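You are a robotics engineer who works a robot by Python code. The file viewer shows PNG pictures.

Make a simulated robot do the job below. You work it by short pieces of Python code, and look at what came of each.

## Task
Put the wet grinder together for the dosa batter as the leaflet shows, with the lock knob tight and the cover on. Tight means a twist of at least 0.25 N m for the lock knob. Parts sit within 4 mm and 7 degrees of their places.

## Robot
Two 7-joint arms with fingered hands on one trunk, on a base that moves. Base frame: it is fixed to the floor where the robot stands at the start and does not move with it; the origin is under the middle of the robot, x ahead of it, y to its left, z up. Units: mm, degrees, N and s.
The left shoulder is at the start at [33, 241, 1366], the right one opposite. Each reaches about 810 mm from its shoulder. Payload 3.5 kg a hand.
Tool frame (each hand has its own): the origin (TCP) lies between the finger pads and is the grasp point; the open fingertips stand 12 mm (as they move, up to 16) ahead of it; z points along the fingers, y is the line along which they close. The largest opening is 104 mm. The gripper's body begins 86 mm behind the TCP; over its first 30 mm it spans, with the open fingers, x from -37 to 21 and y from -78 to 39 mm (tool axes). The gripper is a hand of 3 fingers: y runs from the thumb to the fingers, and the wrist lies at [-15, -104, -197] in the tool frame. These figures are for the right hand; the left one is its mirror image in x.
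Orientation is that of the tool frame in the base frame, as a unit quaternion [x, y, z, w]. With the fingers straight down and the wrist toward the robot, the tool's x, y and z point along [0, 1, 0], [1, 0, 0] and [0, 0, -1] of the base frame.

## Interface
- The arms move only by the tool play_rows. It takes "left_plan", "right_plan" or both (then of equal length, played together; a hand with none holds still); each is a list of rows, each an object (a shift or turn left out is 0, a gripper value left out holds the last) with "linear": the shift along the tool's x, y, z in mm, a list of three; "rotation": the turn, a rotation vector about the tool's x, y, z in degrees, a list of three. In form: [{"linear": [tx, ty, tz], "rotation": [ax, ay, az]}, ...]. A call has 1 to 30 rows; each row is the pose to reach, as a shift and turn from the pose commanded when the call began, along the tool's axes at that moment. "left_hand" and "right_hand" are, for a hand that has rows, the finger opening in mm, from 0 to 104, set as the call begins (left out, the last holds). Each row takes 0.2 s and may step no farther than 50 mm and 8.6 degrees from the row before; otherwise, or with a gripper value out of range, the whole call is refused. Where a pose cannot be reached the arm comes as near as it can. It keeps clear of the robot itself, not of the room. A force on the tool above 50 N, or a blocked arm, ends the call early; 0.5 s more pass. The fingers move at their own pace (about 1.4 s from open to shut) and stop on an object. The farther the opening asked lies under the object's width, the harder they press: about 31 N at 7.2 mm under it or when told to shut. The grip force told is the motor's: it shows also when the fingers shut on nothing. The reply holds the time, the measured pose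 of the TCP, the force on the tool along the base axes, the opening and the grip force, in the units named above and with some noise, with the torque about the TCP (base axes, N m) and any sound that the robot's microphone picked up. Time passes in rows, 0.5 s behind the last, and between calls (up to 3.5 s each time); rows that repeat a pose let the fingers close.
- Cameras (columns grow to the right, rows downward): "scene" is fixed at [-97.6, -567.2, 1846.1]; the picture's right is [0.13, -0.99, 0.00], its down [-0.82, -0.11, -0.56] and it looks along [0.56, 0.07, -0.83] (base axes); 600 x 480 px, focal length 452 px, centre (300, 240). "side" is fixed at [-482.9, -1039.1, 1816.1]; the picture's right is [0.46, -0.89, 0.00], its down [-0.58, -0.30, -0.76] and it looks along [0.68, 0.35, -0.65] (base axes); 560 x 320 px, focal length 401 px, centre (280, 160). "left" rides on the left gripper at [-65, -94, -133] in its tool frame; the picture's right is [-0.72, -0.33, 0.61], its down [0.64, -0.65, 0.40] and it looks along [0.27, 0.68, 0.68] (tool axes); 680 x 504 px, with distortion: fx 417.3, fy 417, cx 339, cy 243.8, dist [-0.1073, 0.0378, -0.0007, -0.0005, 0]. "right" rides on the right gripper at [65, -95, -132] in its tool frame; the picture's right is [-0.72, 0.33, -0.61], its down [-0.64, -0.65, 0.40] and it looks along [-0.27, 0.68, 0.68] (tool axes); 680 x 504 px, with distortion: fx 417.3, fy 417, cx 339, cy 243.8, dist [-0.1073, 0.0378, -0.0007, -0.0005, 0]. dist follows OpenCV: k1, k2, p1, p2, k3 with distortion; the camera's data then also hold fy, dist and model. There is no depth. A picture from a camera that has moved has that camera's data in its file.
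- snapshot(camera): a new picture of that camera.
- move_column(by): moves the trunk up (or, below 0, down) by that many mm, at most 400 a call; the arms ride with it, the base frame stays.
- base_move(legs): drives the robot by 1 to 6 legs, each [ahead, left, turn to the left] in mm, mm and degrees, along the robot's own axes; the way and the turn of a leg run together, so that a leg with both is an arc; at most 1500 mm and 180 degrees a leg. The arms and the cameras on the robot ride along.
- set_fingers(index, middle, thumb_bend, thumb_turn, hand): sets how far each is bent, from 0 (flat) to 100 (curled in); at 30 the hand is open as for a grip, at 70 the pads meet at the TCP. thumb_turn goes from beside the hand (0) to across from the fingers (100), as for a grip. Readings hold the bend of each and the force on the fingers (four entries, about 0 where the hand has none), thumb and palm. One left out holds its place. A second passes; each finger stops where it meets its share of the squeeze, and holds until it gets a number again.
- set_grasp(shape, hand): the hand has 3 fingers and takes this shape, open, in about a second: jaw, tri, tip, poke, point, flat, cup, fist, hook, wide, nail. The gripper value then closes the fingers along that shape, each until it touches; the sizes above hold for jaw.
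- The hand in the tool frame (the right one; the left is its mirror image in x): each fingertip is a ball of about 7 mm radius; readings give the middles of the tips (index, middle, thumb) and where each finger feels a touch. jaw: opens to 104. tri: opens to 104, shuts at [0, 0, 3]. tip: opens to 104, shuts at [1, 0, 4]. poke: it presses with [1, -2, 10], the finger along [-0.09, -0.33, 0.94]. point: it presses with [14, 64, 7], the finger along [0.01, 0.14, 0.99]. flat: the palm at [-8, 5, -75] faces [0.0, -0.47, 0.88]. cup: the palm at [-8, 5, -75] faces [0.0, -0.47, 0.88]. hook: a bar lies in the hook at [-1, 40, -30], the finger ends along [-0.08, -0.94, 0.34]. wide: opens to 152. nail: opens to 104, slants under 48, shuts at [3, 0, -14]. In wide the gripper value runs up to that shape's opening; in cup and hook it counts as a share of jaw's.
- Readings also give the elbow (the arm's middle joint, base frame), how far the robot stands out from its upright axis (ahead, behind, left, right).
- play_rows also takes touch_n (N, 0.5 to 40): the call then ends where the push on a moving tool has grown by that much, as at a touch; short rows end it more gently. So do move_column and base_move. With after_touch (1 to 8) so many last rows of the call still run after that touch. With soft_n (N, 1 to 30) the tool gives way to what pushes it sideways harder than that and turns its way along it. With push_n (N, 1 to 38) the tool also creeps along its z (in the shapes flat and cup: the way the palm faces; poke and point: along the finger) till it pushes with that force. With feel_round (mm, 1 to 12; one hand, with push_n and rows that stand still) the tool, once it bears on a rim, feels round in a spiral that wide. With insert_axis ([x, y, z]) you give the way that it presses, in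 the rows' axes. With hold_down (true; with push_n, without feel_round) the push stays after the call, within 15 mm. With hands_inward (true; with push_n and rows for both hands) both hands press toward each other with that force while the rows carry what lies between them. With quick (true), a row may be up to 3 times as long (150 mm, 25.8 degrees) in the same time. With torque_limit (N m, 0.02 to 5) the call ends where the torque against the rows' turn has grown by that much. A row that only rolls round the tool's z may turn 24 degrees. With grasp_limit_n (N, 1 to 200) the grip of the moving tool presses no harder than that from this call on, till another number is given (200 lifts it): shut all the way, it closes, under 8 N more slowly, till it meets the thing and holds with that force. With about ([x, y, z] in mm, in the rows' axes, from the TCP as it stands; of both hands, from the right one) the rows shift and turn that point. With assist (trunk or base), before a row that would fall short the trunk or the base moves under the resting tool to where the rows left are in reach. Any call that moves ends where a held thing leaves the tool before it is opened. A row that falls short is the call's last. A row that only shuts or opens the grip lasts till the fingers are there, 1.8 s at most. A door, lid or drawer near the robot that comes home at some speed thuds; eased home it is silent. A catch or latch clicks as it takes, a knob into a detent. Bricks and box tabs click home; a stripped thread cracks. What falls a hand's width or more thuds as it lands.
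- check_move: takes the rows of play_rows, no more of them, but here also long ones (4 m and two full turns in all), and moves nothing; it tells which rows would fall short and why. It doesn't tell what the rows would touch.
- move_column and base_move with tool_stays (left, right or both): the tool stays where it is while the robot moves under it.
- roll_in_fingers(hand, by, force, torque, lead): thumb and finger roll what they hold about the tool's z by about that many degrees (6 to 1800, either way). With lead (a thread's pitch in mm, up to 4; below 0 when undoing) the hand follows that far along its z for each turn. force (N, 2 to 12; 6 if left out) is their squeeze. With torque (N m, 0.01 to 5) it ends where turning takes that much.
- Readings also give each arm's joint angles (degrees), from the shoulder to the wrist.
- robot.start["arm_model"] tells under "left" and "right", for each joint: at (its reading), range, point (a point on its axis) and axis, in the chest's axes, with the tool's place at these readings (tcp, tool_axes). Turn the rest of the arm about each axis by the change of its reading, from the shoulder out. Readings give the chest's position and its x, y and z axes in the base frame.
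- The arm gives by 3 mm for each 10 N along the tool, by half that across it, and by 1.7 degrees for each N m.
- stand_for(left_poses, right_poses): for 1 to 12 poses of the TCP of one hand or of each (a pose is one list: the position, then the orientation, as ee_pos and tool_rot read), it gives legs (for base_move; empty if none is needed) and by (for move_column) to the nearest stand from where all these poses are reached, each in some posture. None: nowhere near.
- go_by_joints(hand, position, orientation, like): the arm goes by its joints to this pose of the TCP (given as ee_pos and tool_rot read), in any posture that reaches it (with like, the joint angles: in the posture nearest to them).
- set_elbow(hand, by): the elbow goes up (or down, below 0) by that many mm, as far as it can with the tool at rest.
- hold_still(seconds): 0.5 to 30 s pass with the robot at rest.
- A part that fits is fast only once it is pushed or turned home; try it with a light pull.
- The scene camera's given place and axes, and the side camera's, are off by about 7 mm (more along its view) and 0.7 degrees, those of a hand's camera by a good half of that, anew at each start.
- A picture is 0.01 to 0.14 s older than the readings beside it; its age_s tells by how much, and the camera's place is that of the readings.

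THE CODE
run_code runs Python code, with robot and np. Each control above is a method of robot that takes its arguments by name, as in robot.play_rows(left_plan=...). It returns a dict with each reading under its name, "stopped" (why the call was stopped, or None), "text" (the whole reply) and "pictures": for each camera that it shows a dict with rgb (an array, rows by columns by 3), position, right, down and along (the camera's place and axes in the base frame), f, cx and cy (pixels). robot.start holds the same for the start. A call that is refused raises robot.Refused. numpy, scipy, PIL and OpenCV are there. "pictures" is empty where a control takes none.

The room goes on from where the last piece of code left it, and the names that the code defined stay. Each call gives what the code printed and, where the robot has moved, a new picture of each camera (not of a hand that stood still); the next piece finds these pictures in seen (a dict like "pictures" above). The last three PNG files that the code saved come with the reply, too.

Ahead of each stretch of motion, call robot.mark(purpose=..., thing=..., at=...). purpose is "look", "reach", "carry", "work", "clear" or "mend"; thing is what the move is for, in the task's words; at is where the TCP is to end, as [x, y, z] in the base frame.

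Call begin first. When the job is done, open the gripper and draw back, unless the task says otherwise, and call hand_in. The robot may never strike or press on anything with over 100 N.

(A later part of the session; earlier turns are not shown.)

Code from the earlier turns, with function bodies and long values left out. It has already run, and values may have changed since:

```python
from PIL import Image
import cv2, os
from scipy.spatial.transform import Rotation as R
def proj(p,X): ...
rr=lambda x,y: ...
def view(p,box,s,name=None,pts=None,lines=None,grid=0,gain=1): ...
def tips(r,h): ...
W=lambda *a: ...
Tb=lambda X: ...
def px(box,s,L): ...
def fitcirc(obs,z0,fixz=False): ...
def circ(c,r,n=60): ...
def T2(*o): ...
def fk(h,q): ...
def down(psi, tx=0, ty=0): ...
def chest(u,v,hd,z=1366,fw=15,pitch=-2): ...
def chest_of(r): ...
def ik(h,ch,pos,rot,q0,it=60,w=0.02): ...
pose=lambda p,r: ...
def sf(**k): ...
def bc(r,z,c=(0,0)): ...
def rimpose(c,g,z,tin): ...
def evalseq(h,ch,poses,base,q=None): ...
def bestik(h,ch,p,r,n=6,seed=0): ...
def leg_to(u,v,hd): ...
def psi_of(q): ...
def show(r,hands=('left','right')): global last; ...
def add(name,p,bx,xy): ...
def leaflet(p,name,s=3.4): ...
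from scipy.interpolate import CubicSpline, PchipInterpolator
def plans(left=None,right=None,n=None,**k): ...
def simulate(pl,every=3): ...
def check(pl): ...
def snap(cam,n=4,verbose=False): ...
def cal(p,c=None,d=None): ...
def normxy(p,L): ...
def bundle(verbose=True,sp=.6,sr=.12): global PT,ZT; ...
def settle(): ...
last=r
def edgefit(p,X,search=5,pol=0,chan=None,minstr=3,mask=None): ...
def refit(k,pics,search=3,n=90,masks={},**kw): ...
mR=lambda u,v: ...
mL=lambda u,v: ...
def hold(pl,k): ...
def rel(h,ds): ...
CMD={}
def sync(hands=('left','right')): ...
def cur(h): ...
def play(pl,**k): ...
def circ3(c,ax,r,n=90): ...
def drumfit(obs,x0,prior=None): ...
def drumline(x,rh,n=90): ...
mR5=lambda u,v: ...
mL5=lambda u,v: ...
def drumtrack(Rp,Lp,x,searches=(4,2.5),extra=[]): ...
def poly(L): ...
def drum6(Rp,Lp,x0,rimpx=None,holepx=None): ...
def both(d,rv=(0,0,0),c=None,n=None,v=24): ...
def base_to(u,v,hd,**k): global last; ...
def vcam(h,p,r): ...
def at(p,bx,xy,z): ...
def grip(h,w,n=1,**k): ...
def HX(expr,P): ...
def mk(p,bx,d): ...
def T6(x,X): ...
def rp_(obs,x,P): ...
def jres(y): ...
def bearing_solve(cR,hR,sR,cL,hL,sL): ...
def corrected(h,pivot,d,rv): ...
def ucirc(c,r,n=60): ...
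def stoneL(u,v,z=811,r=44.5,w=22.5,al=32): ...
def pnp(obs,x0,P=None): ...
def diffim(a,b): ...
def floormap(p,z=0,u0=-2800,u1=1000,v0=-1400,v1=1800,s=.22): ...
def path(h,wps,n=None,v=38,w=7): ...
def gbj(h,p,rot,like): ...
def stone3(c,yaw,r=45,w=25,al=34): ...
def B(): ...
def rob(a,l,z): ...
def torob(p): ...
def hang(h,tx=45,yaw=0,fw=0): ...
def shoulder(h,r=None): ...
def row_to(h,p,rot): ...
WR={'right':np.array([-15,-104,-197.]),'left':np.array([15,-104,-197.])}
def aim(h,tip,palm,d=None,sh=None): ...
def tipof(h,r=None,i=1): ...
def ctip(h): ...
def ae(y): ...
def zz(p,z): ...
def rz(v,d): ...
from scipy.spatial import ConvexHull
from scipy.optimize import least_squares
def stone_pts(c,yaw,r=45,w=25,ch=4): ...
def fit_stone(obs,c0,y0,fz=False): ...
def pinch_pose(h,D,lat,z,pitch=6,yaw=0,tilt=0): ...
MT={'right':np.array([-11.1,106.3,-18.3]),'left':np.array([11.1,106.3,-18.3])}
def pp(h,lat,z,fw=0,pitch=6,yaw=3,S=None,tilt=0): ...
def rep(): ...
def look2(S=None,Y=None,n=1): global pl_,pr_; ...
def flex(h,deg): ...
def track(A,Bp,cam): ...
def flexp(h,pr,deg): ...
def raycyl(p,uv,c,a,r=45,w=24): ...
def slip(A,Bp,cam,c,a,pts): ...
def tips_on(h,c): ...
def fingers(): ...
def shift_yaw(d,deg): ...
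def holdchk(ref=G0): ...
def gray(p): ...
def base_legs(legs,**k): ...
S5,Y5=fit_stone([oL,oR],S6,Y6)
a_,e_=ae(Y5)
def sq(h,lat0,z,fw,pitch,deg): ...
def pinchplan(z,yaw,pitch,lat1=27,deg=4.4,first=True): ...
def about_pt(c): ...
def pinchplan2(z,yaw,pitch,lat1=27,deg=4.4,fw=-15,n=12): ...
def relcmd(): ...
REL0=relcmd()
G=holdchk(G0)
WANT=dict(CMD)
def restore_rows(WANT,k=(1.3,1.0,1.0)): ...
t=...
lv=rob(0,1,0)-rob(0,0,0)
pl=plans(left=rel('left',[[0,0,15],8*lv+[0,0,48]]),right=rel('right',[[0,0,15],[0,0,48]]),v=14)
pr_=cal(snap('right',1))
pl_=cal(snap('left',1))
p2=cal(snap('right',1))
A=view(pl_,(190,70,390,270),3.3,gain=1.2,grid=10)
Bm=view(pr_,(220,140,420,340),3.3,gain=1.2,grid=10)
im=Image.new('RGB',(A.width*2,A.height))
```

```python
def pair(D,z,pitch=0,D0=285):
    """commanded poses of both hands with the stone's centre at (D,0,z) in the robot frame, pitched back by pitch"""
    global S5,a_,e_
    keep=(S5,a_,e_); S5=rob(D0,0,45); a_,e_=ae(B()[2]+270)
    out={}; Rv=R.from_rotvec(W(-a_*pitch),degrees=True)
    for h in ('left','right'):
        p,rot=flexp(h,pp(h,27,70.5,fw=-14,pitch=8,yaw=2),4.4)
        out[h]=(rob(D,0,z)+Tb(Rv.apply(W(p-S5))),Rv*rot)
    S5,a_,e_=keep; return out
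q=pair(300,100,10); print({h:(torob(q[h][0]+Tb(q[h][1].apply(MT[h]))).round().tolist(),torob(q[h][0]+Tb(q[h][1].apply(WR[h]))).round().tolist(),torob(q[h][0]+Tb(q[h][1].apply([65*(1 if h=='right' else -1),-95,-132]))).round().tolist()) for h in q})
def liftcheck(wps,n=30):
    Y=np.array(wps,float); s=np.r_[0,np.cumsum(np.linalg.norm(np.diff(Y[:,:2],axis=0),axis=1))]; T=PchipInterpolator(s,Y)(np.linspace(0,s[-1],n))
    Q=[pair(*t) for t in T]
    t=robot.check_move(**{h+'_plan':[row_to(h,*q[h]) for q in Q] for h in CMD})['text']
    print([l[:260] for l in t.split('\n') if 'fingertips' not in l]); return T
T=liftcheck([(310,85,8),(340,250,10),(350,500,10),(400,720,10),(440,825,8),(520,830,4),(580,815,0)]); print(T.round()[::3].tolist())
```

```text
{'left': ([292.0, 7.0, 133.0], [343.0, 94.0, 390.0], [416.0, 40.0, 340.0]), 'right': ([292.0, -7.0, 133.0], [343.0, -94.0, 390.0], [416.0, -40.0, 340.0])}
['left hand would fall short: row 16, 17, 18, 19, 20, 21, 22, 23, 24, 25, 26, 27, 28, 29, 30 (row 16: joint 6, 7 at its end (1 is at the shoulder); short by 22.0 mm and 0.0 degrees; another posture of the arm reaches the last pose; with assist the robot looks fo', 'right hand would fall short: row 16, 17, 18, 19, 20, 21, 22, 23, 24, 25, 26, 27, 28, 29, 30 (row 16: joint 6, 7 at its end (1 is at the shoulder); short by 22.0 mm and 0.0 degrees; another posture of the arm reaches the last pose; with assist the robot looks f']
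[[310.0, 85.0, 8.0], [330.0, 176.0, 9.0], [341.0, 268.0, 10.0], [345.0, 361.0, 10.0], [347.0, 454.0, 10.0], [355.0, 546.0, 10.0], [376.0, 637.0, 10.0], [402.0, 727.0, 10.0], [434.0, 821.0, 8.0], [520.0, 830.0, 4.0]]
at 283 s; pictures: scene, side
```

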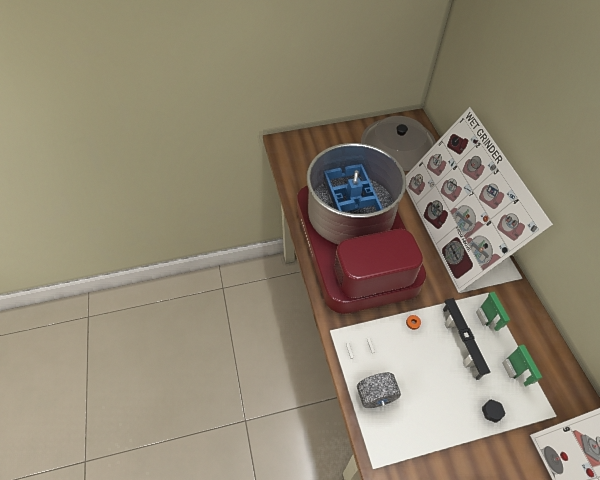

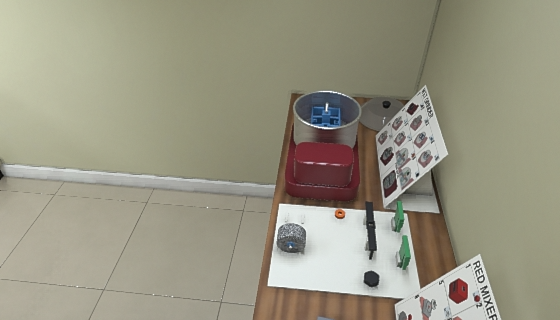

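```python
CH=chest_of(last)
def swivel(P):
    s,e,w=P[1],P[3],P[5]; n=(w-s)/np.linalg.norm(w-s); o=np.array([0,1.,0]); o=o-n*(o@n); o/=np.linalg.norm(o); b=np.cross(n,o); d=e-s
    return np.degrees(np.arctan2(d@b,d@o))
def ik7(h,pos,rot,sw,q0):
    cp,cR=CH; p=cR.T@(pos-cp); Rt=cR.T@rot.as_matrix(); q=np.array(q0,float)
    for k in range(40):
        x,Rm,P,Ax=fk(h,q); s0=swivel(P); e=np.r_[p-x,200*R.from_matrix(Rt@Rm.T).as_rotvec(),200*np.radians((sw-s0+180)%360-180)]
        if np.linalg.norm(e)<.05: break
        Js=np.zeros(7)
        for j in range(4):
            P2=P.copy(); P2[j+1:]+=np.cross(Ax[j],P[j+1:]-P[j])*1e-4; Js[j]=np.radians(swivel(P2)-s0)/1e-4
        J=np.r_[np.cross(Ax,x-P).T,200*Ax.T,[200*Js]]; dq=J.T@np.linalg.solve(J@J.T+4*np.eye(7),e); q+=np.degrees(dq*min(1,.3/np.abs(dq).max()))
    return q,np.linalg.norm(e),torob(Tb(cR@P[3]+cp))
print(swivel(fk('left',last['left_joint angles'])[2]))
for sw in (60,40,20,0,-20,-40):
    q=np.array(last['left_joint angles']); print('swivel',sw)
    for t in T[[0,3,6,9,12,15,18,21,24,27,29]]:
        p,rot=pair(*t)['left']; q,e,el=ik7('left',W(p),rot,sw,q); print('  ',t.round().tolist(),q.round().astype(int).tolist(),round(e),el.round().tolist())
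```

```text
-13.403936055501909
swivel 60
   [310.0, 85.0, 8.0] [62, -4, -147, 42, 210, -8, 42] 0 [335.0, 202.0, 635.0]
   [330.0, 176.0, 9.0] [83, 3, -146, 77, 358, -6, -102] 0 [419.0, 239.0, 702.0]
   [341.0, 268.0, 10.0] [98, 6, -145, 100, 374, -14, -112] 0 [463.0, 257.0, 772.0]
   [345.0, 361.0, 10.0] [114, 8, -143, 118, 382, -19, -111] 0 [486.0, 265.0, 851.0]
   [347.0, 454.0, 10.0] [132, 8, -139, 131, 391, -17, -108] 0 [485.0, 265.0, 945.0]
   [355.0, 546.0, 10.0] [154, 8, -137, 138, 415, -6, -117] 0 [444.0, 261.0, 1057.0]
   [376.0, 637.0, 10.0] [177, 8, -138, 135, 561, -17, -251] 0 [362.0, 263.0, 1143.0]
   [402.0, 727.0, 10.0] [192, 8, -141, 125, 564, -40, -247] 0 [294.0, 266.0, 1179.0]
   [434.0, 821.0, 8.0] [199, 7, -144, 109, 563, -59, -241] 0 [258.0, 262.0, 1190.0]
   [520.0, 830.0, 4.0] [189, 5, -145, 94, 556, -62, -242] 0 [308.0, 253.0, 1174.0]
   [580.0, 815.0, -0.0] [182, 4, -145, 86, 552, -60, -244] 0 [343.0, 247.0, 1157.0]
swivel 40
   [310.0, 85.0, 8.0] [58, 1, -128, 42, 139, -9, 94] 0 [320.0, 221.0, 625.0]
   [330.0, 176.0, 9.0] [75, 11, -129, 77, 55, -13, 186] 0 [392.0, 279.0, 676.0]
   [341.0, 268.0, 10.0] [88, 17, -129, 100, 45, -22, 203] 0 [434.0, 307.0, 733.0]
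   [345.0, 361.0, 10.0] [102, 20, -128, 118, 46, -29, 213] 0 [462.0, 321.0, 797.0]
   [347.0, 454.0, 10.0] [118, 20, -126, 131, 55, -31, 219] 0 [479.0, 323.0, 881.0]
   [355.0, 546.0, 10.0] [140, 19, -125, 138, 78, -24, 214] 0 [465.0, 318.0, 991.0]
   [376.0, 637.0, 10.0] [163, 20, -125, 135, 138, -21, 168] 0 [405.0, 321.0, 1091.0]
   [402.0, 727.0, 10.0] [179, 20, -128, 125, 173, -37, 142] 0 [344.0, 323.0, 1142.0]
   [434.0, 821.0, 8.0] [188, 19, -129, 109, 182, -55, 138] 0 [306.0, 316.0, 1165.0]
   [520.0, 830.0, 4.0] [180, 16, -129, 94, 175, -61, 135] 0 [346.0, 301.0, 1148.0]
   [580.0, 815.0, -0.0] [173, 14, -129, 86, 169, -60, 132] 0 [375.0, 291.0, 1129.0]
swivel 20
   [310.0, 85.0, 8.0] [52, 4, -109, 42, 103, -15, 113] 0 [299.0, 234.0, 615.0]
   [330.0, 176.0, 9.0] [64, 17, -110, 77, 60, -24, 164] 0 [351.0, 305.0, 650.0]
   [341.0, 268.0, 10.0] [75, 24, -111, 100, 53, -34, 181] 0 [387.0, 340.0, 692.0]
   [345.0, 361.0, 10.0] [86, 28, -111, 118, 53, -43, 193] 0 [419.0, 358.0, 740.0]
   [347.0, 454.0, 10.0] [101, 28, -110, 131, 61, -47, 203] 0 [451.0, 360.0, 807.0]
   [355.0, 546.0, 10.0] [123, 27, -109, 138, 79, -43, 207] 0 [467.0, 356.0, 909.0]
   [376.0, 637.0, 10.0] [146, 28, -109, 135, 112, -37, 191] 0 [439.0, 358.0, 1018.0]
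   [402.0, 727.0, 10.0] [163, 28, -110, 125, 144, -44, 168] 0 [393.0, 361.0, 1084.0]
   [434.0, 821.0, 8.0] [173, 26, -111, 109, 160, -58, 158] 0 [357.0, 351.0, 1122.0]
   [520.0, 830.0, 4.0] [167, 23, -110, 94, 154, -65, 151] 0 [386.0, 332.0, 1106.0]
   [580.0, 815.0, -0.0] [161, 20, -110, 86, 148, -65, 147] 0 [409.0, 320.0, 1087.0]
swivel 0
   [310.0, 85.0, 8.0] [45, 5, -90, 42, 83, -23, 114] 0 [274.0, 239.0, 606.0]
   [330.0, 176.0, 9.0] [51, 19, -90, 77, 57, -35, 150] 0 [303.0, 314.0, 626.0]
   [341.0, 268.0, 10.0] [59, 27, -90, 100, 52, -47, 166] 0 [329.0, 352.0, 653.0]
   [345.0, 361.0, 10.0] [68, 31, -90, 118, 53, -57, 179] 0 [361.0, 371.0, 685.0]
   [347.0, 454.0, 10.0] [82, 31, -90, 131, 60, -63, 192] 0 [406.0, 374.0, 734.0]
   [355.0, 546.0, 10.0] [102, 30, -90, 138, 76, -62, 201] 0 [451.0, 369.0, 822.0]
   [376.0, 637.0, 10.0] [126, 31, -90, 135, 101, -55, 198] 0 [458.0, 371.0, 933.0]
   [402.0, 727.0, 10.0] [143, 32, -90, 125, 125, -57, 185] 0 [434.0, 374.0, 1012.0]
   [434.0, 821.0, 8.0] [156, 29, -90, 109, 141, -67, 174] 0 [407.0, 363.0, 1066.0]
   [520.0, 830.0, 4.0] [152, 25, -90, 94, 136, -73, 165] 0 [426.0, 343.0, 1053.0]
   [580.0, 815.0, -0.0] [147, 23, -90, 86, 130, -74, 158] 0 [441.0, 330.0, 1036.0]
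swivel -20
   [310.0, 85.0, 8.0] [38, 4, -71, 42, 68, -30, 110] 0 [249.0, 235.0, 600.0]
   [330.0, 176.0, 9.0] [39, 17, -70, 77, 50, -46, 139] 0 [252.0, 305.0, 608.0]
   [341.0, 268.0, 10.0] [42, 24, -69, 100, 47, -59, 153] 0 [267.0, 340.0, 622.0]
   [345.0, 361.0, 10.0] [49, 28, -69, 118, 49, -71, 167] 0 [295.0, 358.0, 639.0]
   [347.0, 454.0, 10.0] [62, 28, -70, 131, 57, -79, 181] 0 [348.0, 360.0, 669.0]
   [355.0, 546.0, 10.0] [82, 27, -71, 138, 72, -80, 196] 0 [419.0, 356.0, 739.0]
   [376.0, 637.0, 10.0] [106, 28, -71, 135, 93, -74, 200] 0 [462.0, 358.0, 845.0]
   [402.0, 727.0, 10.0] [124, 28, -70, 125, 113, -73, 195] 0 [463.0, 361.0, 934.0]
   [434.0, 821.0, 8.0] [138, 26, -69, 109, 127, -79, 187] 0 [449.0, 351.0, 1003.0]
   [520.0, 830.0, 4.0] [136, 23, -70, 94, 121, -85, 174] 0 [458.0, 332.0, 996.0]
   [580.0, 815.0, -0.0] [133, 20, -70, 86, 115, -86, 166] 0 [467.0, 320.0, 982.0]
swivel -40
   [310.0, 85.0, 8.0] [32, 1, -52, 42, 55, -36, 103] 0 [226.0, 222.0, 597.0]
   [330.0, 176.0, 9.0] [28, 11, -51, 77, 42, -55, 127] 0 [205.0, 279.0, 596.0]
   [341.0, 268.0, 10.0] [29, 17, -51, 100, 40, -70, 141] 0 [208.0, 308.0, 602.0]
   [345.0, 361.0, 10.0] [33, 20, -52, 118, 42, -83, 154] 0 [231.0, 321.0, 608.0]
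   [347.0, 454.0, 10.0] [45, 20, -54, 131, 50, -94, 170] 0 [286.0, 323.0, 622.0]
   [355.0, 546.0, 10.0] [65, 19, -55, 138, 67, -98, 189] 0 [374.0, 318.0, 671.0]
   [376.0, 637.0, 10.0] [88, 20, -55, 135, 87, -93, 201] 0 [449.0, 321.0, 766.0]
   [402.0, 727.0, 10.0] [108, 20, -53, 125, 104, -90, 201] 0 [476.0, 323.0, 859.0]
   [434.0, 821.0, 8.0] [124, 19, -51, 109, 115, -93, 195] 0 [477.0, 316.0, 942.0]
   [520.0, 830.0, 4.0] [124, 16, -51, 94, 108, -99, 181] 0 [481.0, 301.0, 942.0]
   [580.0, 815.0, -0.0] [121, 14, -51, 86, 101, -100, 170] 0 [484.0, 291.0, 931.0]
at 283 s; pictures: none, as the robot has not moved
```

```python
pr_=cal(snap('right',2)); pl_=cal(snap('left',2))
A=view(pl_,(190,70,390,270),3.3,gain=1.2,grid=10); Bm=view(pr_,(220,120,420,320),3.3,gain=1.2,grid=10)
im=Image.new('RGB',(A.width*2,A.height)); im.paste(A,(0,0)); im.paste(Bm,(A.width,0)); im.save('a.png')
print(np.abs(p2['rgb'].astype(float)-pr_['rgb'])[170:300,240:380].mean())
WIDE={h:pinch_pose(h,360,170,190,8,2) for h in CMD}
for h in CMD:
    q,e,m,P=ik(h,chest_of(last),W(WIDE[h][0]),WIDE[h][1],last[h+'_joint angles']); print(h,q.round(),e)
```

```text
9.049523809523809
left [ 10.  15. -27.  88.  22. -53. 110.] 2.2975687602141845e-13
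right [ 10.  15. -26.  88.  22. -53. 109.] 3.4794379582573896e-13
at 283 s; pictures: a.png
```

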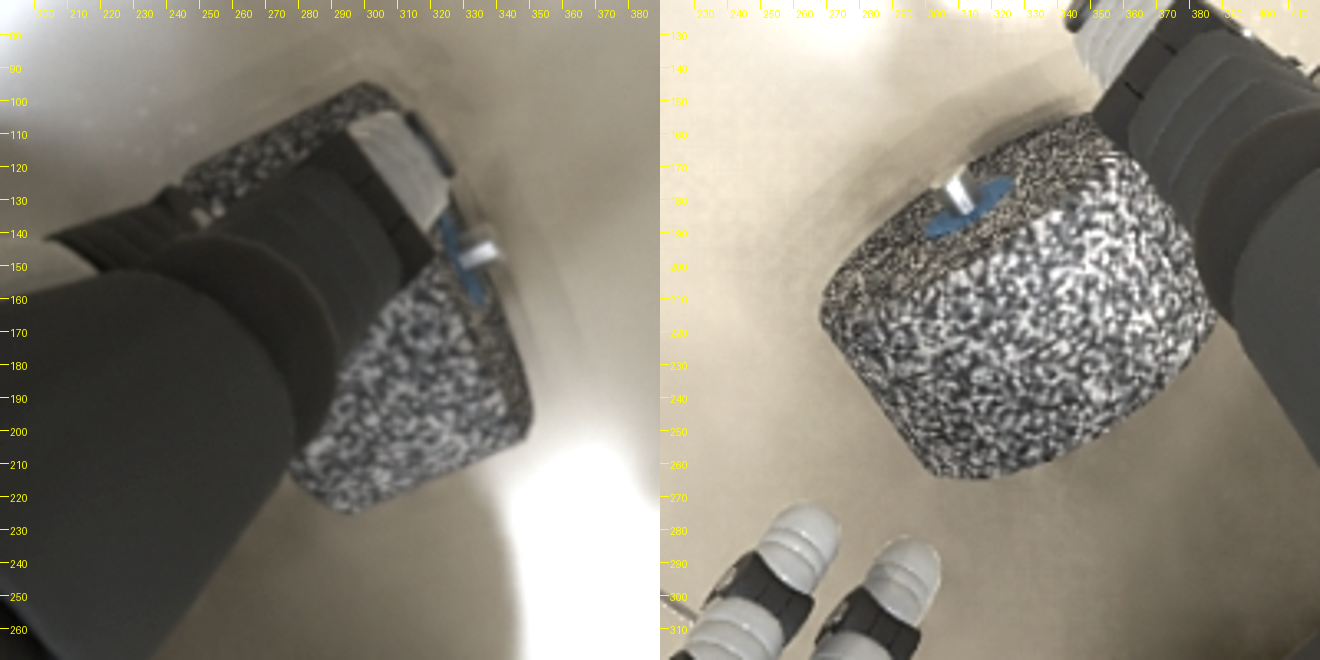

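```python
oL=(pl_,[(250,117),(275,104),(296,95),(307,99),(345,175),(351,195),(345,203),(320,214),(295,225),(281,216)])
oR=(pr_,[(272,203),(290,184),(320,163),(345,154),(269,218),(285,242),(302,262),(320,264),(350,252),(375,232),(387,217)])
best=[fit_stone([oL,oR],rob(295,10,45),y) for y in (20,160)]
print([torob(b[0]) for b in best])
```

```text
[-1225.1, -199.0, -18.8] [1.3, 1.9, 0.7, -3.6, -3.3, -1.7, -1.4, -0.9, 1.6, 1.8, 0.3, 1.4, 2.8, 2.1, -1.9, -1.5, -2.4, -1.8, -1.2, -1.7, -0.7]
[-1225.1, -199.0, 161.2] [1.3, 1.9, 0.7, -3.6, -3.3, -1.7, -1.4, -0.9, 1.6, 1.8, 0.3, 1.4, 2.8, 2.1, -1.9, -1.5, -2.4, -1.8, -1.2, -1.7, -0.7]
[array([295.1,  36.9,  45. ]), array([295.1,  36.9,  45. ])]
at 283 s; pictures: none, as the robot has not moved
```

```python
robot.mark(purpose='mend',thing='fallen roller stone',at=[float(a) for a in W(-1225,-199,160)])
S6,Y6=best[1]; a_,e_=ae(Y6); tgt=S6+283*e_
r=base_to(tgt[0],tgt[1],Y6-270); print(r['stands out'],torob(S6)); sync()
def fkpose(h,q):
    cp,cR=chest_of(last); x,Rm,P,Ax=fk(h,q); return Tb(cR@x+cp),R.from_matrix(cR@Rm)
WIDE={}
for h in CMD:
    q=np.array([32,28,-70,65,50,-26,128.]); WIDE[h]=fkpose(h,q); print(h,torob(WIDE[h][0]+Tb(WIDE[h][1].apply(MT[h]))))
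    for f in (.25,.5,.75):
        qq=q+f*np.array([0,0,0,0,-180,52,-180]); p,rot=fkpose(h,qq); print('   ',torob(p+Tb(rot.apply(MT[h]))).round(),torob(p+Tb(rot.apply([65*(1 if h=='right' else -1),-95,-132]))).round())
```

```text
t 286.6 stopped: None | base [-1131.5    67.2] -108.8 chest [-1188.    -94.2   905.6] pitch 28.3
  left [-1233.9  -228.4   223.8] psi -8.9 lean [-49.5  17. ] F [ 0.6 -0.2 -0.4] M [-0.017, -0.015, -0.03] w 95.9 g 0.0
     q [ 34.  19. -76.  65.  45. -26. 134.] elbow [-910. -245.  606.] ff [0.1, 0.0, 0.0, 0.0, 0.1, 0.1]
  right [-1220.1  -225.8   225.2] psi 153.5 lean [ 50.2 -17.5] F [ 0.4  0.5 -0.3] M [0.0, 0.0, 0.0] w 95.9 g 0.0
     q [ 31.  17. -72.  64.  45. -24. 129.] elbow [-1489.   -33.   601.] ff [0.0, 0.0, 0.0, 0.0, 0.1, 0.1]
  >> stops so far: 2, the hardest at 54 N
  >> cut short: leg 1
[403.0, 240.0, 385.0, 379.0] [282.1  -2.8  45. ]
cmd left [-1233.2  -228.1   223.9] -9.08 [-49.54, 17.02]
cmd right [-1221.4  -224.3   225.3] 153.67 [50.16, -17.56]
left [305.8 178.6 119. ]
    [455. 137. 170.] [314. 124. 368.]
    [411.  27. 225.] [258. 196. 309.]
    [293.  52. 177.] [349. 255. 298.]
right [ 305.1 -181.6  118.8]
    [ 454. -140.  170.] [ 313. -127.  368.]
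    [411. -30. 225.] [ 257. -199.  309.]
    [292. -55. 177.] [ 348. -258.  298.]
at 287 s; pictures: scene, right, left, side
```

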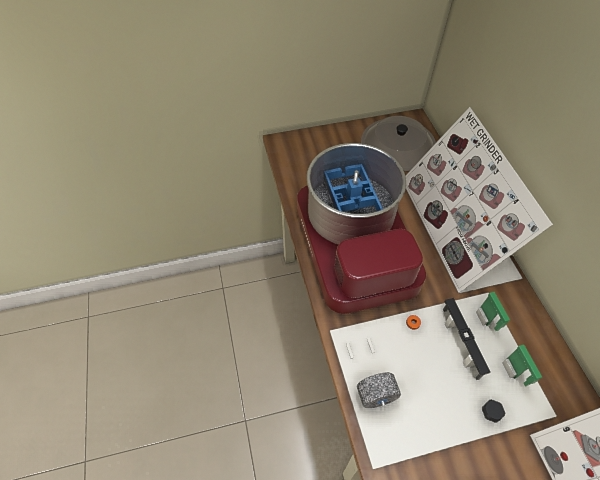

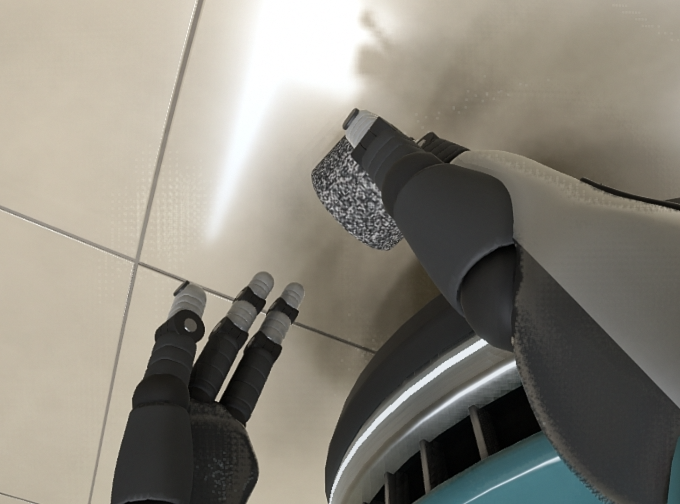

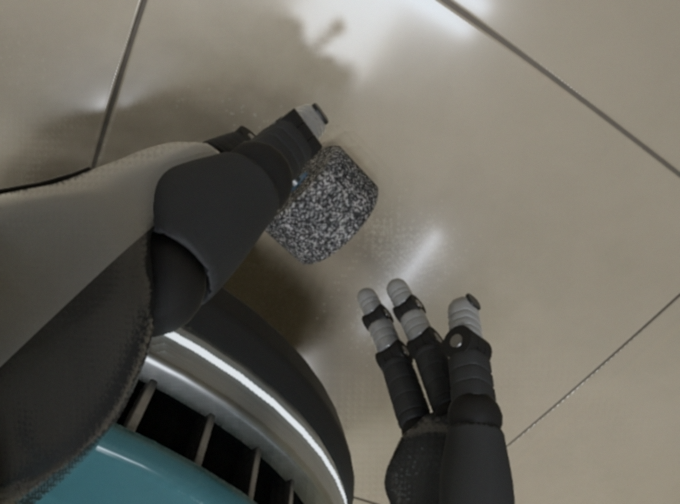

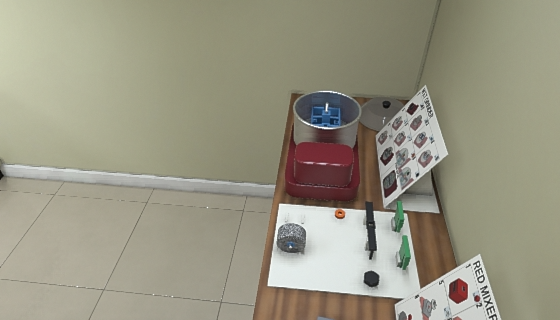

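```python
qw=np.array([32,28,-70,74,50,-28,130.]); qf=qw+[0,0,0,0,-180,56,-180]
WIDE={h:fkpose(h,qw) for h in CMD}
print({h:torob(WIDE[h][0]+Tb(WIDE[h][1].apply(MT[h]))).round().tolist() for h in CMD})
pl=plans(left=[WIDE['left']],right=[WIDE['right']]); check(pl); r=play(pl)
for h in ('left','right'):
    try: r=gbj(h,*WIDE[h],qf)
    except robot.Refused as e: print(h,'refused',e)
print(last['stands out'])
```

```text
{'left': [311.0, 110.0, 153.0], 'right': [311.0, -113.0, 153.0]}
every row is in reach
left fingertips at the last pose, as now bent (base frame): [[-947.0, -682.0, 164.0], [-950.0, -660.0, 154.0], [-938.0, -713.0, 206.0]]
right fingertips at the last pose, as now bent (base frame): [[-1177.0, -693.0, 164.0], [-1176.0, -670.0, 154.0], [-1183.0, -726.0, 206.0]]
t 287.9 stopped: None | base [-1131.2    67.1] -108.9 chest [-1187.5   -94.1   905.6] pitch 28.3
  left [-1188.3  -263.2   241.6] psi -6.2 lean [-50.4  14.7] F [ 0.6 -0.   0.7] M [0.009, -0.004, 0.0] w 95.9 g 0.0
     q [ 34.  29. -74.  74.  50. -26. 132.] elbow [-862. -260.  622.] ff [0.0, 0.0, 0.1, 0.1, 0.0, 0.0]
  right [-1291.6  -229.8   242.7] psi 147.3 lean [ 48.7 -19.6] F [-0.4 -0.1  0. ] M [0.005, 0.041, 0.02] w 95.9 g 0.0
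     q [ 32.  28. -69.  74.  51. -28. 128.] elbow [-1539.   -18.   618.] ff [0.0, 0.0, 0.0, 0.0, 0.0, 0.0]
  >> left joints allow a turn about the tool's z of: [90.0, -50.0]
  >> right joints allow a turn about the tool's z of: [50.0, -80.0]
  >> stops so far: 2, the hardest at 54 N
t 292.0 stopped: None | base [-1131.1    67.1] -108.9 chest [-1187.4   -93.9   905.9] pitch 28.2
  left [-1189.1  -263.9   242.1] psi -6.1 lean [-50.4  14.8] F [-0.5  0.9  0.5] M [-0.004, -0.009, 0.0] w 95.9 g 0.1
     q [  32.   28.  -70.   74. -129.   28.  -51.] elbow [-865. -254.  622.] ff [0.0, 0.0, 0.0, 0.0, 0.1, 0.1]
  >> stops so far: 2, the hardest at 54 N
t 296.1 stopped: None | base [-1131.1    67.1] -108.9 chest [-1187.6   -94.    905.6] pitch 28.3
  right [-1290.8  -230.1   242.3] psi 148.2 lean [ 48.8 -19.6] F [ 0.1 -0.2  0. ] M [0.015, -0.017, 0.01] w 95.9 g 0.1
     q [  33.   28.  -72.   73. -130.   27.  -49.] elbow [-1544.   -22.   621.] ff [0.0, 0.0, 0.0, 0.0, 0.1, 0.0]
  >> stops so far: 2, the hardest at 54 N
[420.0, 240.0, 434.0, 433.0]
at 296 s; pictures: scene, right, left, side
```

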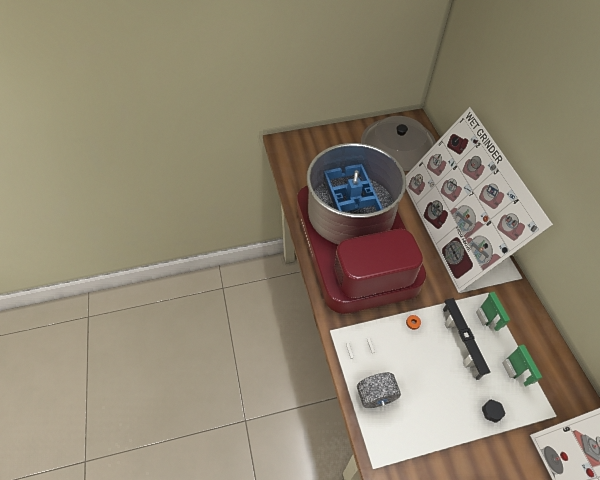

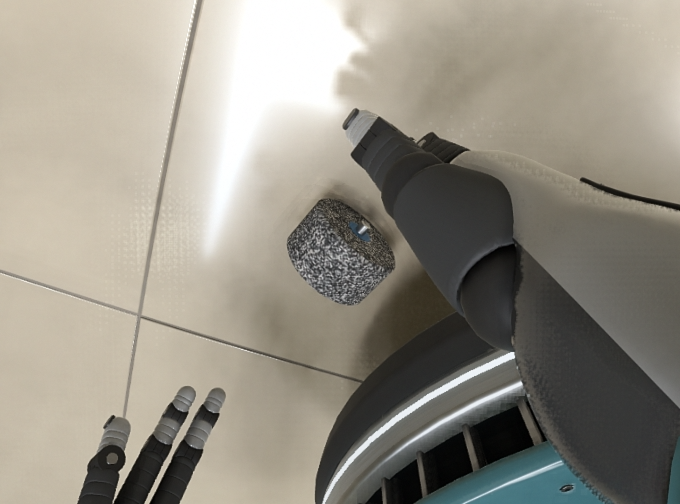

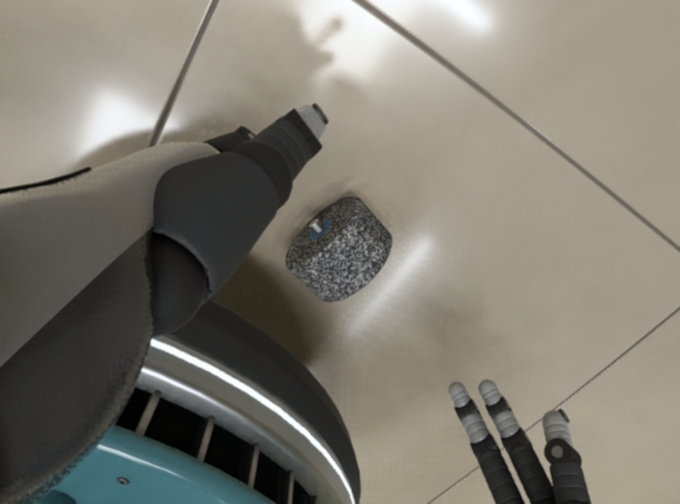

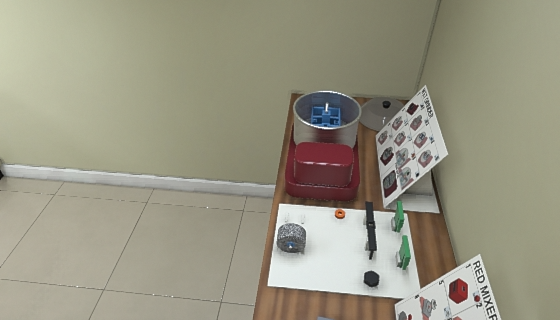

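```python
sync()
T=liftcheck([(300,75,4),(320,130,10),(345,280,10),(355,500,10),(400,720,10),(450,828,8),(540,832,4),(616,815,0)]); print(T.round()[::3].tolist())
def auto_sil(p,c,yaw,rng=8,avoid=None):
    g=cv2.GaussianBlur(cv2.cvtColor(p['rgb'],cv2.COLOR_RGB2GRAY).astype(np.float32),(0,0),.8)
    P=proj(p,W(stone_pts(c,yaw))); H=P[ConvexHull(P).vertices]; H=np.r_[H,H[:1]]; s=np.r_[0,np.cumsum(np.linalg.norm(np.diff(H,axis=0),axis=1))]; out=[]; cen=H.mean(0)
    for t in np.arange(0,s[-1],7):
        f=lambda t: np.array([np.interp(t%s[-1],s,H[:,k]) for k in(0,1)]); x=f(t); tg=f(t+3)-f(t-3); tg/=np.linalg.norm(tg); n=np.array([tg[1],-tg[0]]); n*=np.sign(n@(x-cen))
        ks=np.arange(-rng-4,rng+4.1,.5); G=x+ks[:,None,None]*n+np.arange(-4,4.1)[None,:,None]*tg
        I=cv2.remap(g,G[...,0].astype(np.float32),G[...,1].astype(np.float32),cv2.INTER_LINEAR); m=I.mean(1); sd=I.std(1)
        bg=m[-5:].mean()
        if sd[-5:].mean()>4 or bg<m[:8].mean()+25: continue
        k=len(m)-1; inner=m[:8].mean()
        while k>0 and m[k]>(bg+min(inner,m[max(0,k-8):k+1].min()))/2: k-=1
        if 2<k<len(m)-6: out.append(x+(ks[k]+.25)*n)
    return out
def autofit(ps,c,yaw):
    for rng in (9,5):
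        obs=[(p,auto_sil(p,c,yaw,rng)) for p in ps]; obs=[o for o in obs if len(o[1])>3]
        def res(x):
            out=[]
            for p,pts in obs:
                H=ConvexHull(proj(p,W(stone_pts(np.array([x[0],x[1],c[2]]),x[2])))).equations; out+=list((np.array(pts)@H[:,:2].T+H[:,2]).max(1))
            return out
        s=least_squares(res,[c[0],c[1],yaw],diff_step=1e-4,loss='soft_l1',f_scale=1); c=np.array([s.x[0],s.x[1],c[2]]); yaw=s.x[2]
    print('stone',c.round(1).tolist(),round(yaw,1),'n',[len(o[1]) for o in obs],'med res',np.median(np.abs(s.fun)).round(2)); return c,yaw
pr_=cal(snap('right',2)); pl_=cal(snap('left',2))
S5,Y5=autofit([pl_,pr_],S6,Y6); print(torob(S5),Y5-270-B()[2])
A=view(pl_,(260,170,420,330),4,lines=stone3(S5,Y5),grid=10); Bm=view(pr_,(260,170,420,330),4,lines=stone3(S5,Y5),grid=10)
im=Image.new('RGB',(A.width*2,A.height)); im.paste(A,(0,0)); im.paste(Bm,(A.width,0)); im.save('a.png')
```

```text
cmd left [-1189.3  -264.9   242.3] -5.48 [-50.47, 14.48]
cmd right [-1291.   -229.8   242.2] 147.66 [48.75, -19.51]
['every row is in reach']
[[300.0, 75.0, 4.0], [329.0, 168.0, 10.0], [344.0, 264.0, 10.0], [349.0, 362.0, 10.0], [353.0, 459.0, 10.0], [361.0, 556.0, 10.0], [381.0, 652.0, 10.0], [408.0, 749.0, 10.0], [454.0, 828.0, 8.0], [553.0, 831.0, 3.0]]
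stone [-1224.7, -198.3, 45.0] 161.0 n [34, 36] med res 0.55
[281.4  -2.5  45. ] -0.09642694335178703
at 296 s; pictures: scene, side, a.png
```

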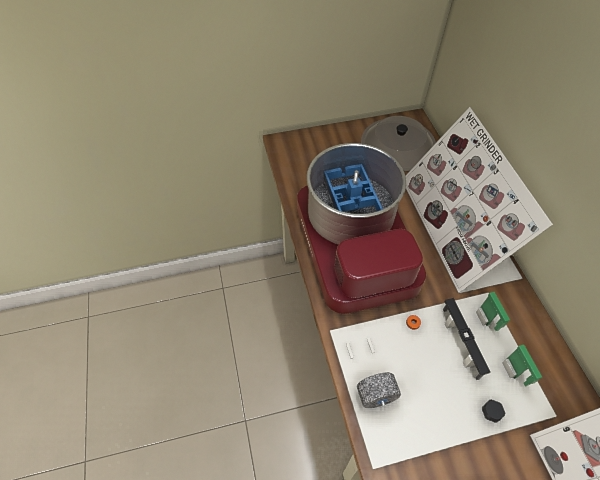

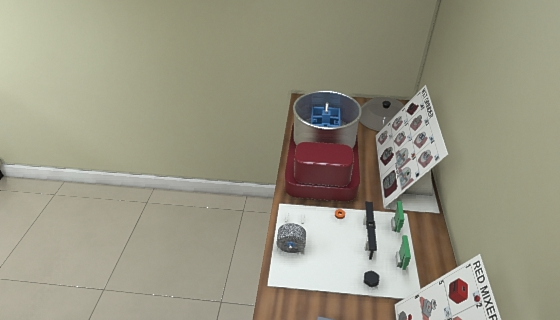

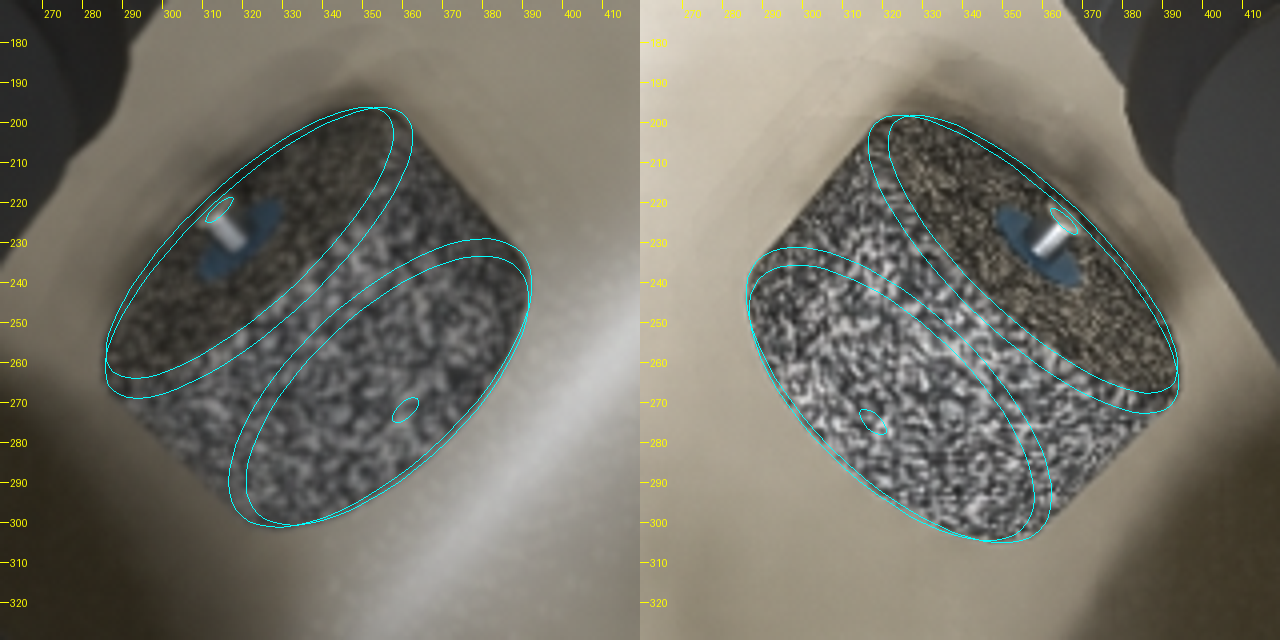

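```python
a_,e_=ae(Y5)
def do_pinch(first):
    if first:
        kw=dict(fw=-16,pitch=8.5,yaw=2)
        pl=plans(**{h:[pp(h,52,105,**kw),pp(h,38,69,**kw)] for h in CMD},v=18); t=robot.check_move(**pl)['text']; print(t.split('\n')[0][:150])
        if not t.startswith('every'): return False
        play(pl)
    for z,yw,pt in [(69,2,8.5),(69.5,2,8.5),(70,2,8.5),(70,2,9),(70.5,2,9),(70.5,3,9)]:
        pl=pinchplan2(z,yw,pt,fw=-16,n=11); t=robot.check_move(**pl)['text']; print(z,yw,pt,t.split('\n')[0][:130])
        if t.startswith('every'):
            r=play(hold(pl,3)); rep()
            return min(sum(r[h+'_finger forces'][:2]) for h in CMD)>15 and min(min(r[h+'_finger forces'][:2]) for h in CMD)>5
    return False
ok=do_pinch(True); print(ok); look2()
```

```text
every row is in reach
t 298.7 stopped: None | base [-1131.2    67.1] -108.9 chest [-1187.6   -94.1   905.4] pitch 28.3
  left [-1249.1  -191.5   155.1] psi -9.6 lean [-48.7  16.6] F [-0.2 -0.3 -0.6] M [0.028, -0.011, 0.02] w 95.9 g 0.1
     q [  34.   -6.  -68.   16.  -88.   15. -107.] elbow [-1038.  -206.   602.] ff [0.0, 0.0, 0.1, 0.0, 0.0, 0.1]
  right [-1201.7  -208.8   155.4] psi 151.9 lean [ 48.6 -16.9] F [ 0.6  0.2 -0.2] M [0.002, 0.032, -0.01] w 95.9 g 0.0
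     q [  34.   -6.  -70.   17.  -87.   14. -106.] elbow [-1381.   -86.   599.] ff [0.0, 0.1, 0.0, 0.1, 0.1, 0.1]
  >> left joints allow a turn about the tool's z of: [0.0, 0.0]
  >> right joints allow a turn about the tool's z of: [0.0, 0.0]
  >> stops so far: 2, the hardest at 54 N
69 2 8.5 every row is in reach
t 305.3 stopped: None | base [-1131.2    67.1] -108.9 chest [-1187.6   -94.1   905.7] pitch 28.3
  left [-1259.5  -191.7   159.3] psi -10.2 lean [-49.   16.8] F [16.3 -5.  -1.9] M [-0.402, -1.207, -0.13] w 95.9 g 0.0
     q [  37.   -9.  -85.   11.  -57.   14. -122.] elbow [-1053.  -207.   610.] ff [7.7, 9.2, 0.0, 0.0, 0.1, 0.1]
  right [-1193.9  -213.2   158.3] psi 152.6 lean [ 48.9 -16.8] F [-16.7   6.2  -2.2] M [0.48, 1.294, 0.13] w 0.1 g 0.0
     q [  37.  -10.  -82.    9.  -58.   14. -124.] elbow [-1361.  -103.   606.] ff [7.5, 10.6, 0.0, 0.0, 0.0, 0.0]
  >> left joints allow a turn about the tool's z of: [0.0, 0.0]
  >> right joints allow a turn about the tool's z of: [0.0, 0.0]
  >> stops so far: 2, the hardest at 54 N
left mid a,fw,z -28.1 -12.6 72.4 idx -27.8 10.6 82.6 [[-11.8, 95.7, -24.1], [10.7, 106.5, -20.0]] [0.0, 0.0, 70.0, 0.0] F a,fw,z [-17.0, -0.6, -1.9]
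right mid a,fw,z 30.6 -12.9 71.1 idx 28.8 9.9 81.5 [[11.9, 95.8, -23.4], [-10.2, 107.4, -20.6]] [0.0, 0.0, 32.0, 0.0] F a,fw,z [17.8, -0.4, -2.2]
['left_touch: [[-12.2, 94.1, -19.5], [11.4, 105.0, -15.8], -]', 'right_touch: [[11.0, 93.6, -20.3], [-10.8, 104.9, -17.4], -]']
True
at 305 s; pictures: scene, right, left, side, a.png
```

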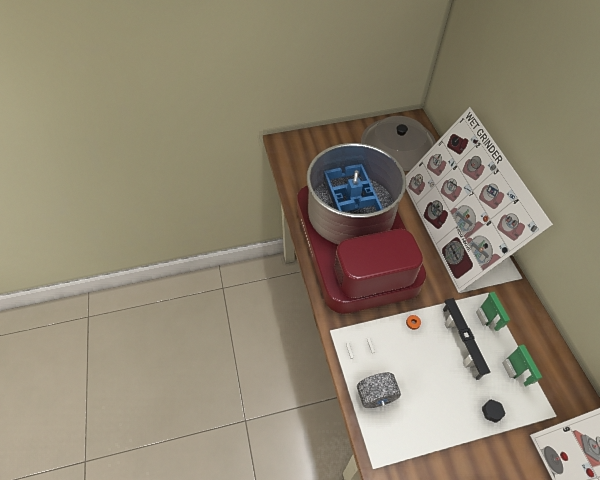

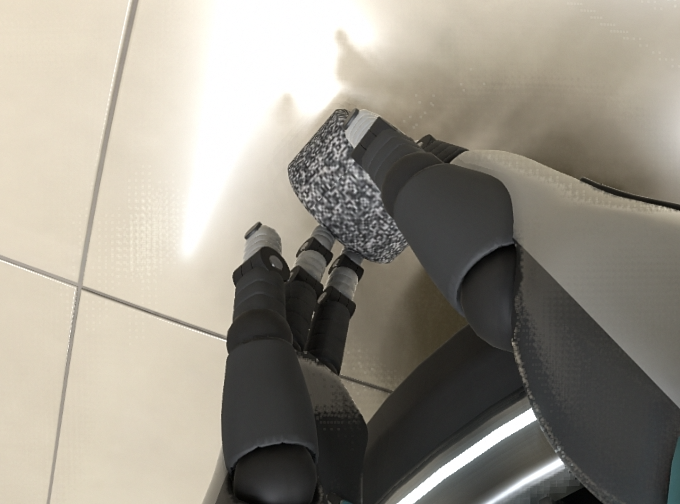

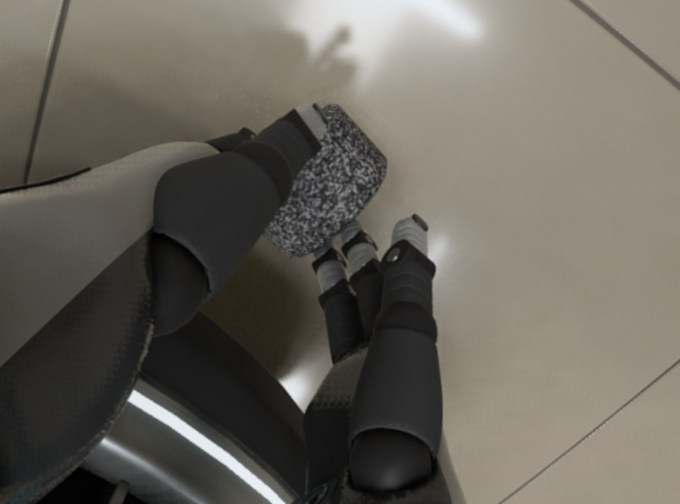

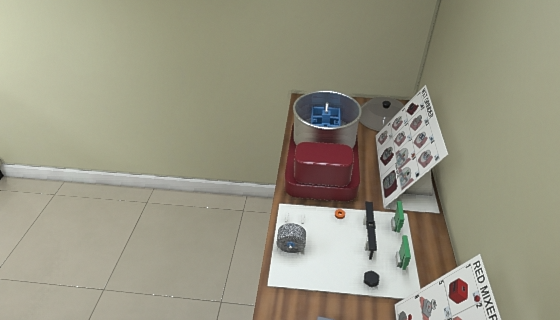

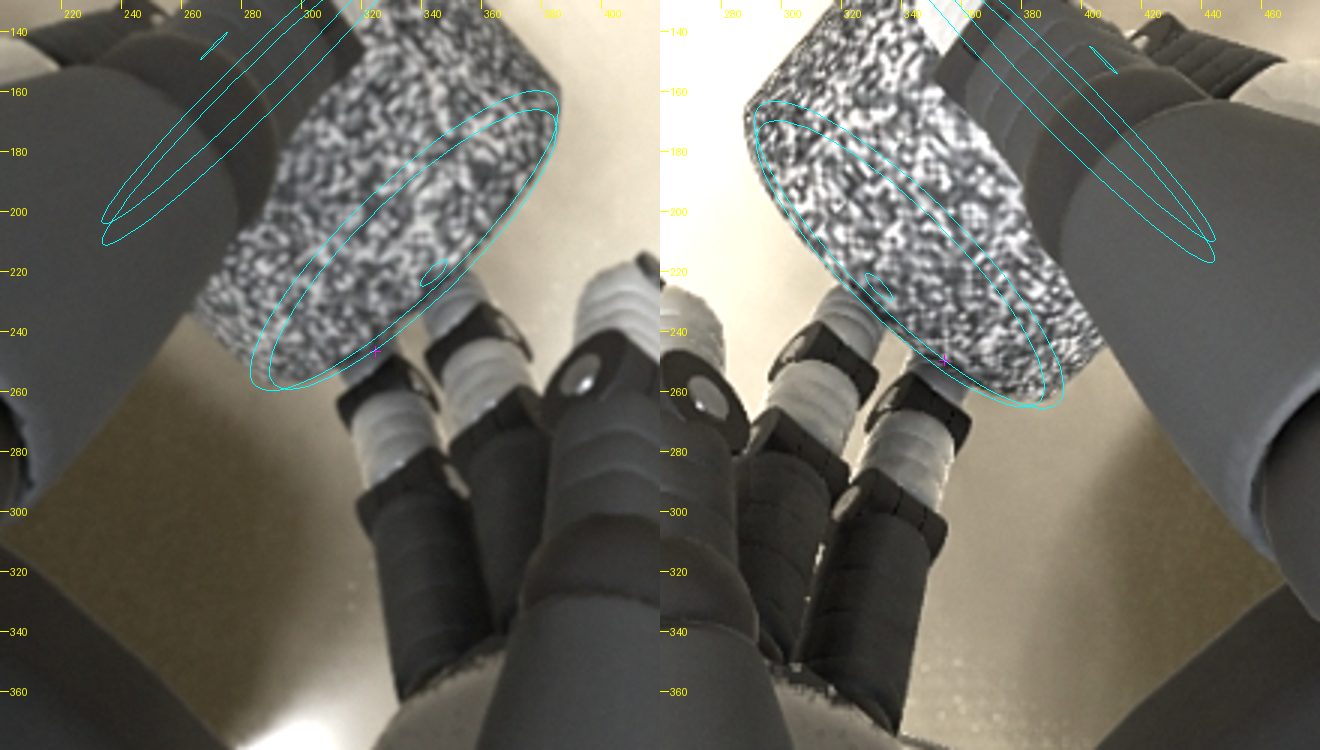

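```python
def rigid(c,d,pitch,ax):
    """both commanded poses after pitching back about c and shifting by d"""
    return {h:corrected(h,c,d,-ax*pitch) for h in CMD}
w1=rigid(S5,-3*e_+[0,0,7],1,a_); w2=rigid(S5,-14*e_+[0,0,13],10,a_)
w2={h:flexp(h,w2[h],.5) for h in w2}
pl=plans(**{h:[w1[h],w2[h]] for h in CMD},n=9); t=robot.check_move(**pl)['text']; print(t.split('\n')[0])
if t.startswith('every'):
    r=play(hold(pl,1)); rep(); c0=S5-16*e_+[0,0,12]; A0,E0=a_.copy(),e_.copy()
    G0={c:cal(snap(c,1)) for c in CMD}; look2(c0)
```

```text
left hand would fall short: row 7, 8, 9 (row 7: the arm is stretched; short by 5.0 mm and 2.0 degrees; no clear posture reaches the last pose from here; with assist the robot looks for a place from which the rows are in reach)
at 305 s; pictures: scene, side
```

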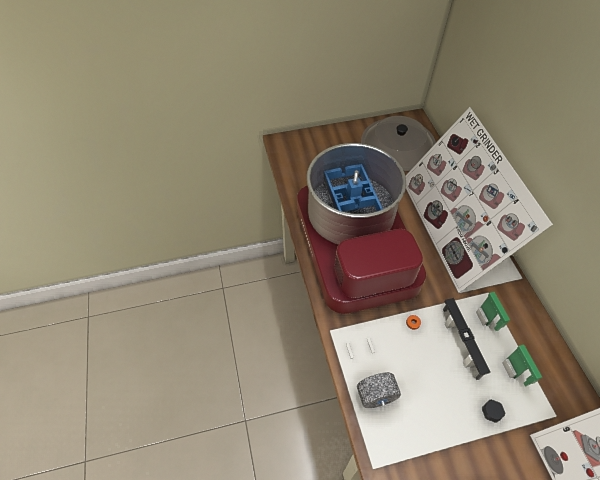

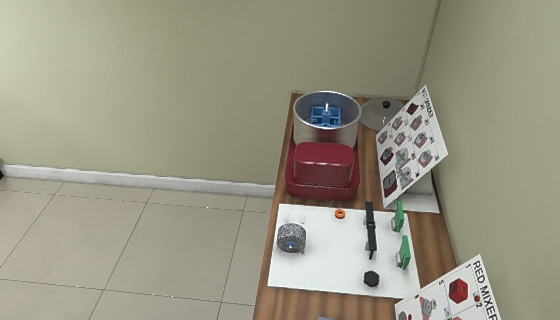

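```python
for fw,dz,pt in [(6,16,9),(6,19,9),(6,22,9),(4,20,7)]:
    w1=rigid(S5,-2*e_+[0,0,9],1,a_); w2=rigid(S5,-fw*e_+[0,0,dz],pt,a_); w2={h:flexp(h,w2[h],.5) for h in w2}
    pl=plans(**{h:[w1[h],w2[h]] for h in CMD},n=9); t=robot.check_move(**pl)['text']; print(fw,dz,pt,t.split('\n')[0][:100])
    if t.startswith('every'): break
if t.startswith('every'):
    r=play(hold(pl,1)); rep(); c0=S5-(fw+2)*e_+[0,0,dz-1]; A0,E0=a_.copy(),e_.copy()
    G0={c:cal(snap(c,1)) for c in CMD}; look2(c0)
```

```text
6 16 9 every row is in reach
t 307.8 stopped: None | base [-1131.1    67.1] -108.9 chest [-1187.6   -94.1   905.9] pitch 28.3
  left [-1267.3  -217.9   171.5] psi 5.8 lean [-47.9  20.2] F [20.1 -6.5 -4.2] M [-0.53, -1.339, -0.44] w 0.0 g 0.1
     q [  44.   -7. -100.   14.  -58.   23. -100.] elbow [-1055.  -239.   613.] ff [8.6, 12.3, 0.0, 0.0, 0.1, 0.1]
  right [-1201.4  -238.7   171.7] psi 135.6 lean [ 50.3 -13.4] F [-20.2   6.7  -4.1] M [0.4, 1.337, 0.4] w 95.8 g 0.1
     q [  44.   -8.  -96.   13.  -61.   24. -100.] elbow [-1381.  -124.   612.] ff [8.9, 11.9, 0.0, 0.0, 0.0, 0.0]
  >> left joints allow a turn about the tool's z of: [20.0, 0.0]
  >> right joints allow a turn about the tool's z of: [0.0, -20.0]
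  >> stops so far: 2, the hardest at 54 N
left mid a,fw,z -29.2 1.9 87.8 idx -30.3 25.9 94.6 [[-11.0, 96.5, -25.5], [11.1, 106.7, -20.2]] [0.0, 0.0, 70.0, 0.0] F a,fw,z [-21.1, -0.4, -4.2]
right mid a,fw,z 27.9 0.2 87.5 idx 28.4 24.9 94.5 [[12.2, 96.2, -25.0], [-10.5, 107.1, -20.0]] [1.0, 0.0, 32.0, 0.0] F a,fw,z [21.2, 0.2, -4.1]
['left_touch: [[-10.8, 94.8, -21.2], [11.8, 104.8, -16.9], -]', 'right_touch: [[11.8, 94.9, -20.6], [-10.0, 104.4, -16.0], -]']
at 308 s; pictures: scene, right, left, side, a.png
```

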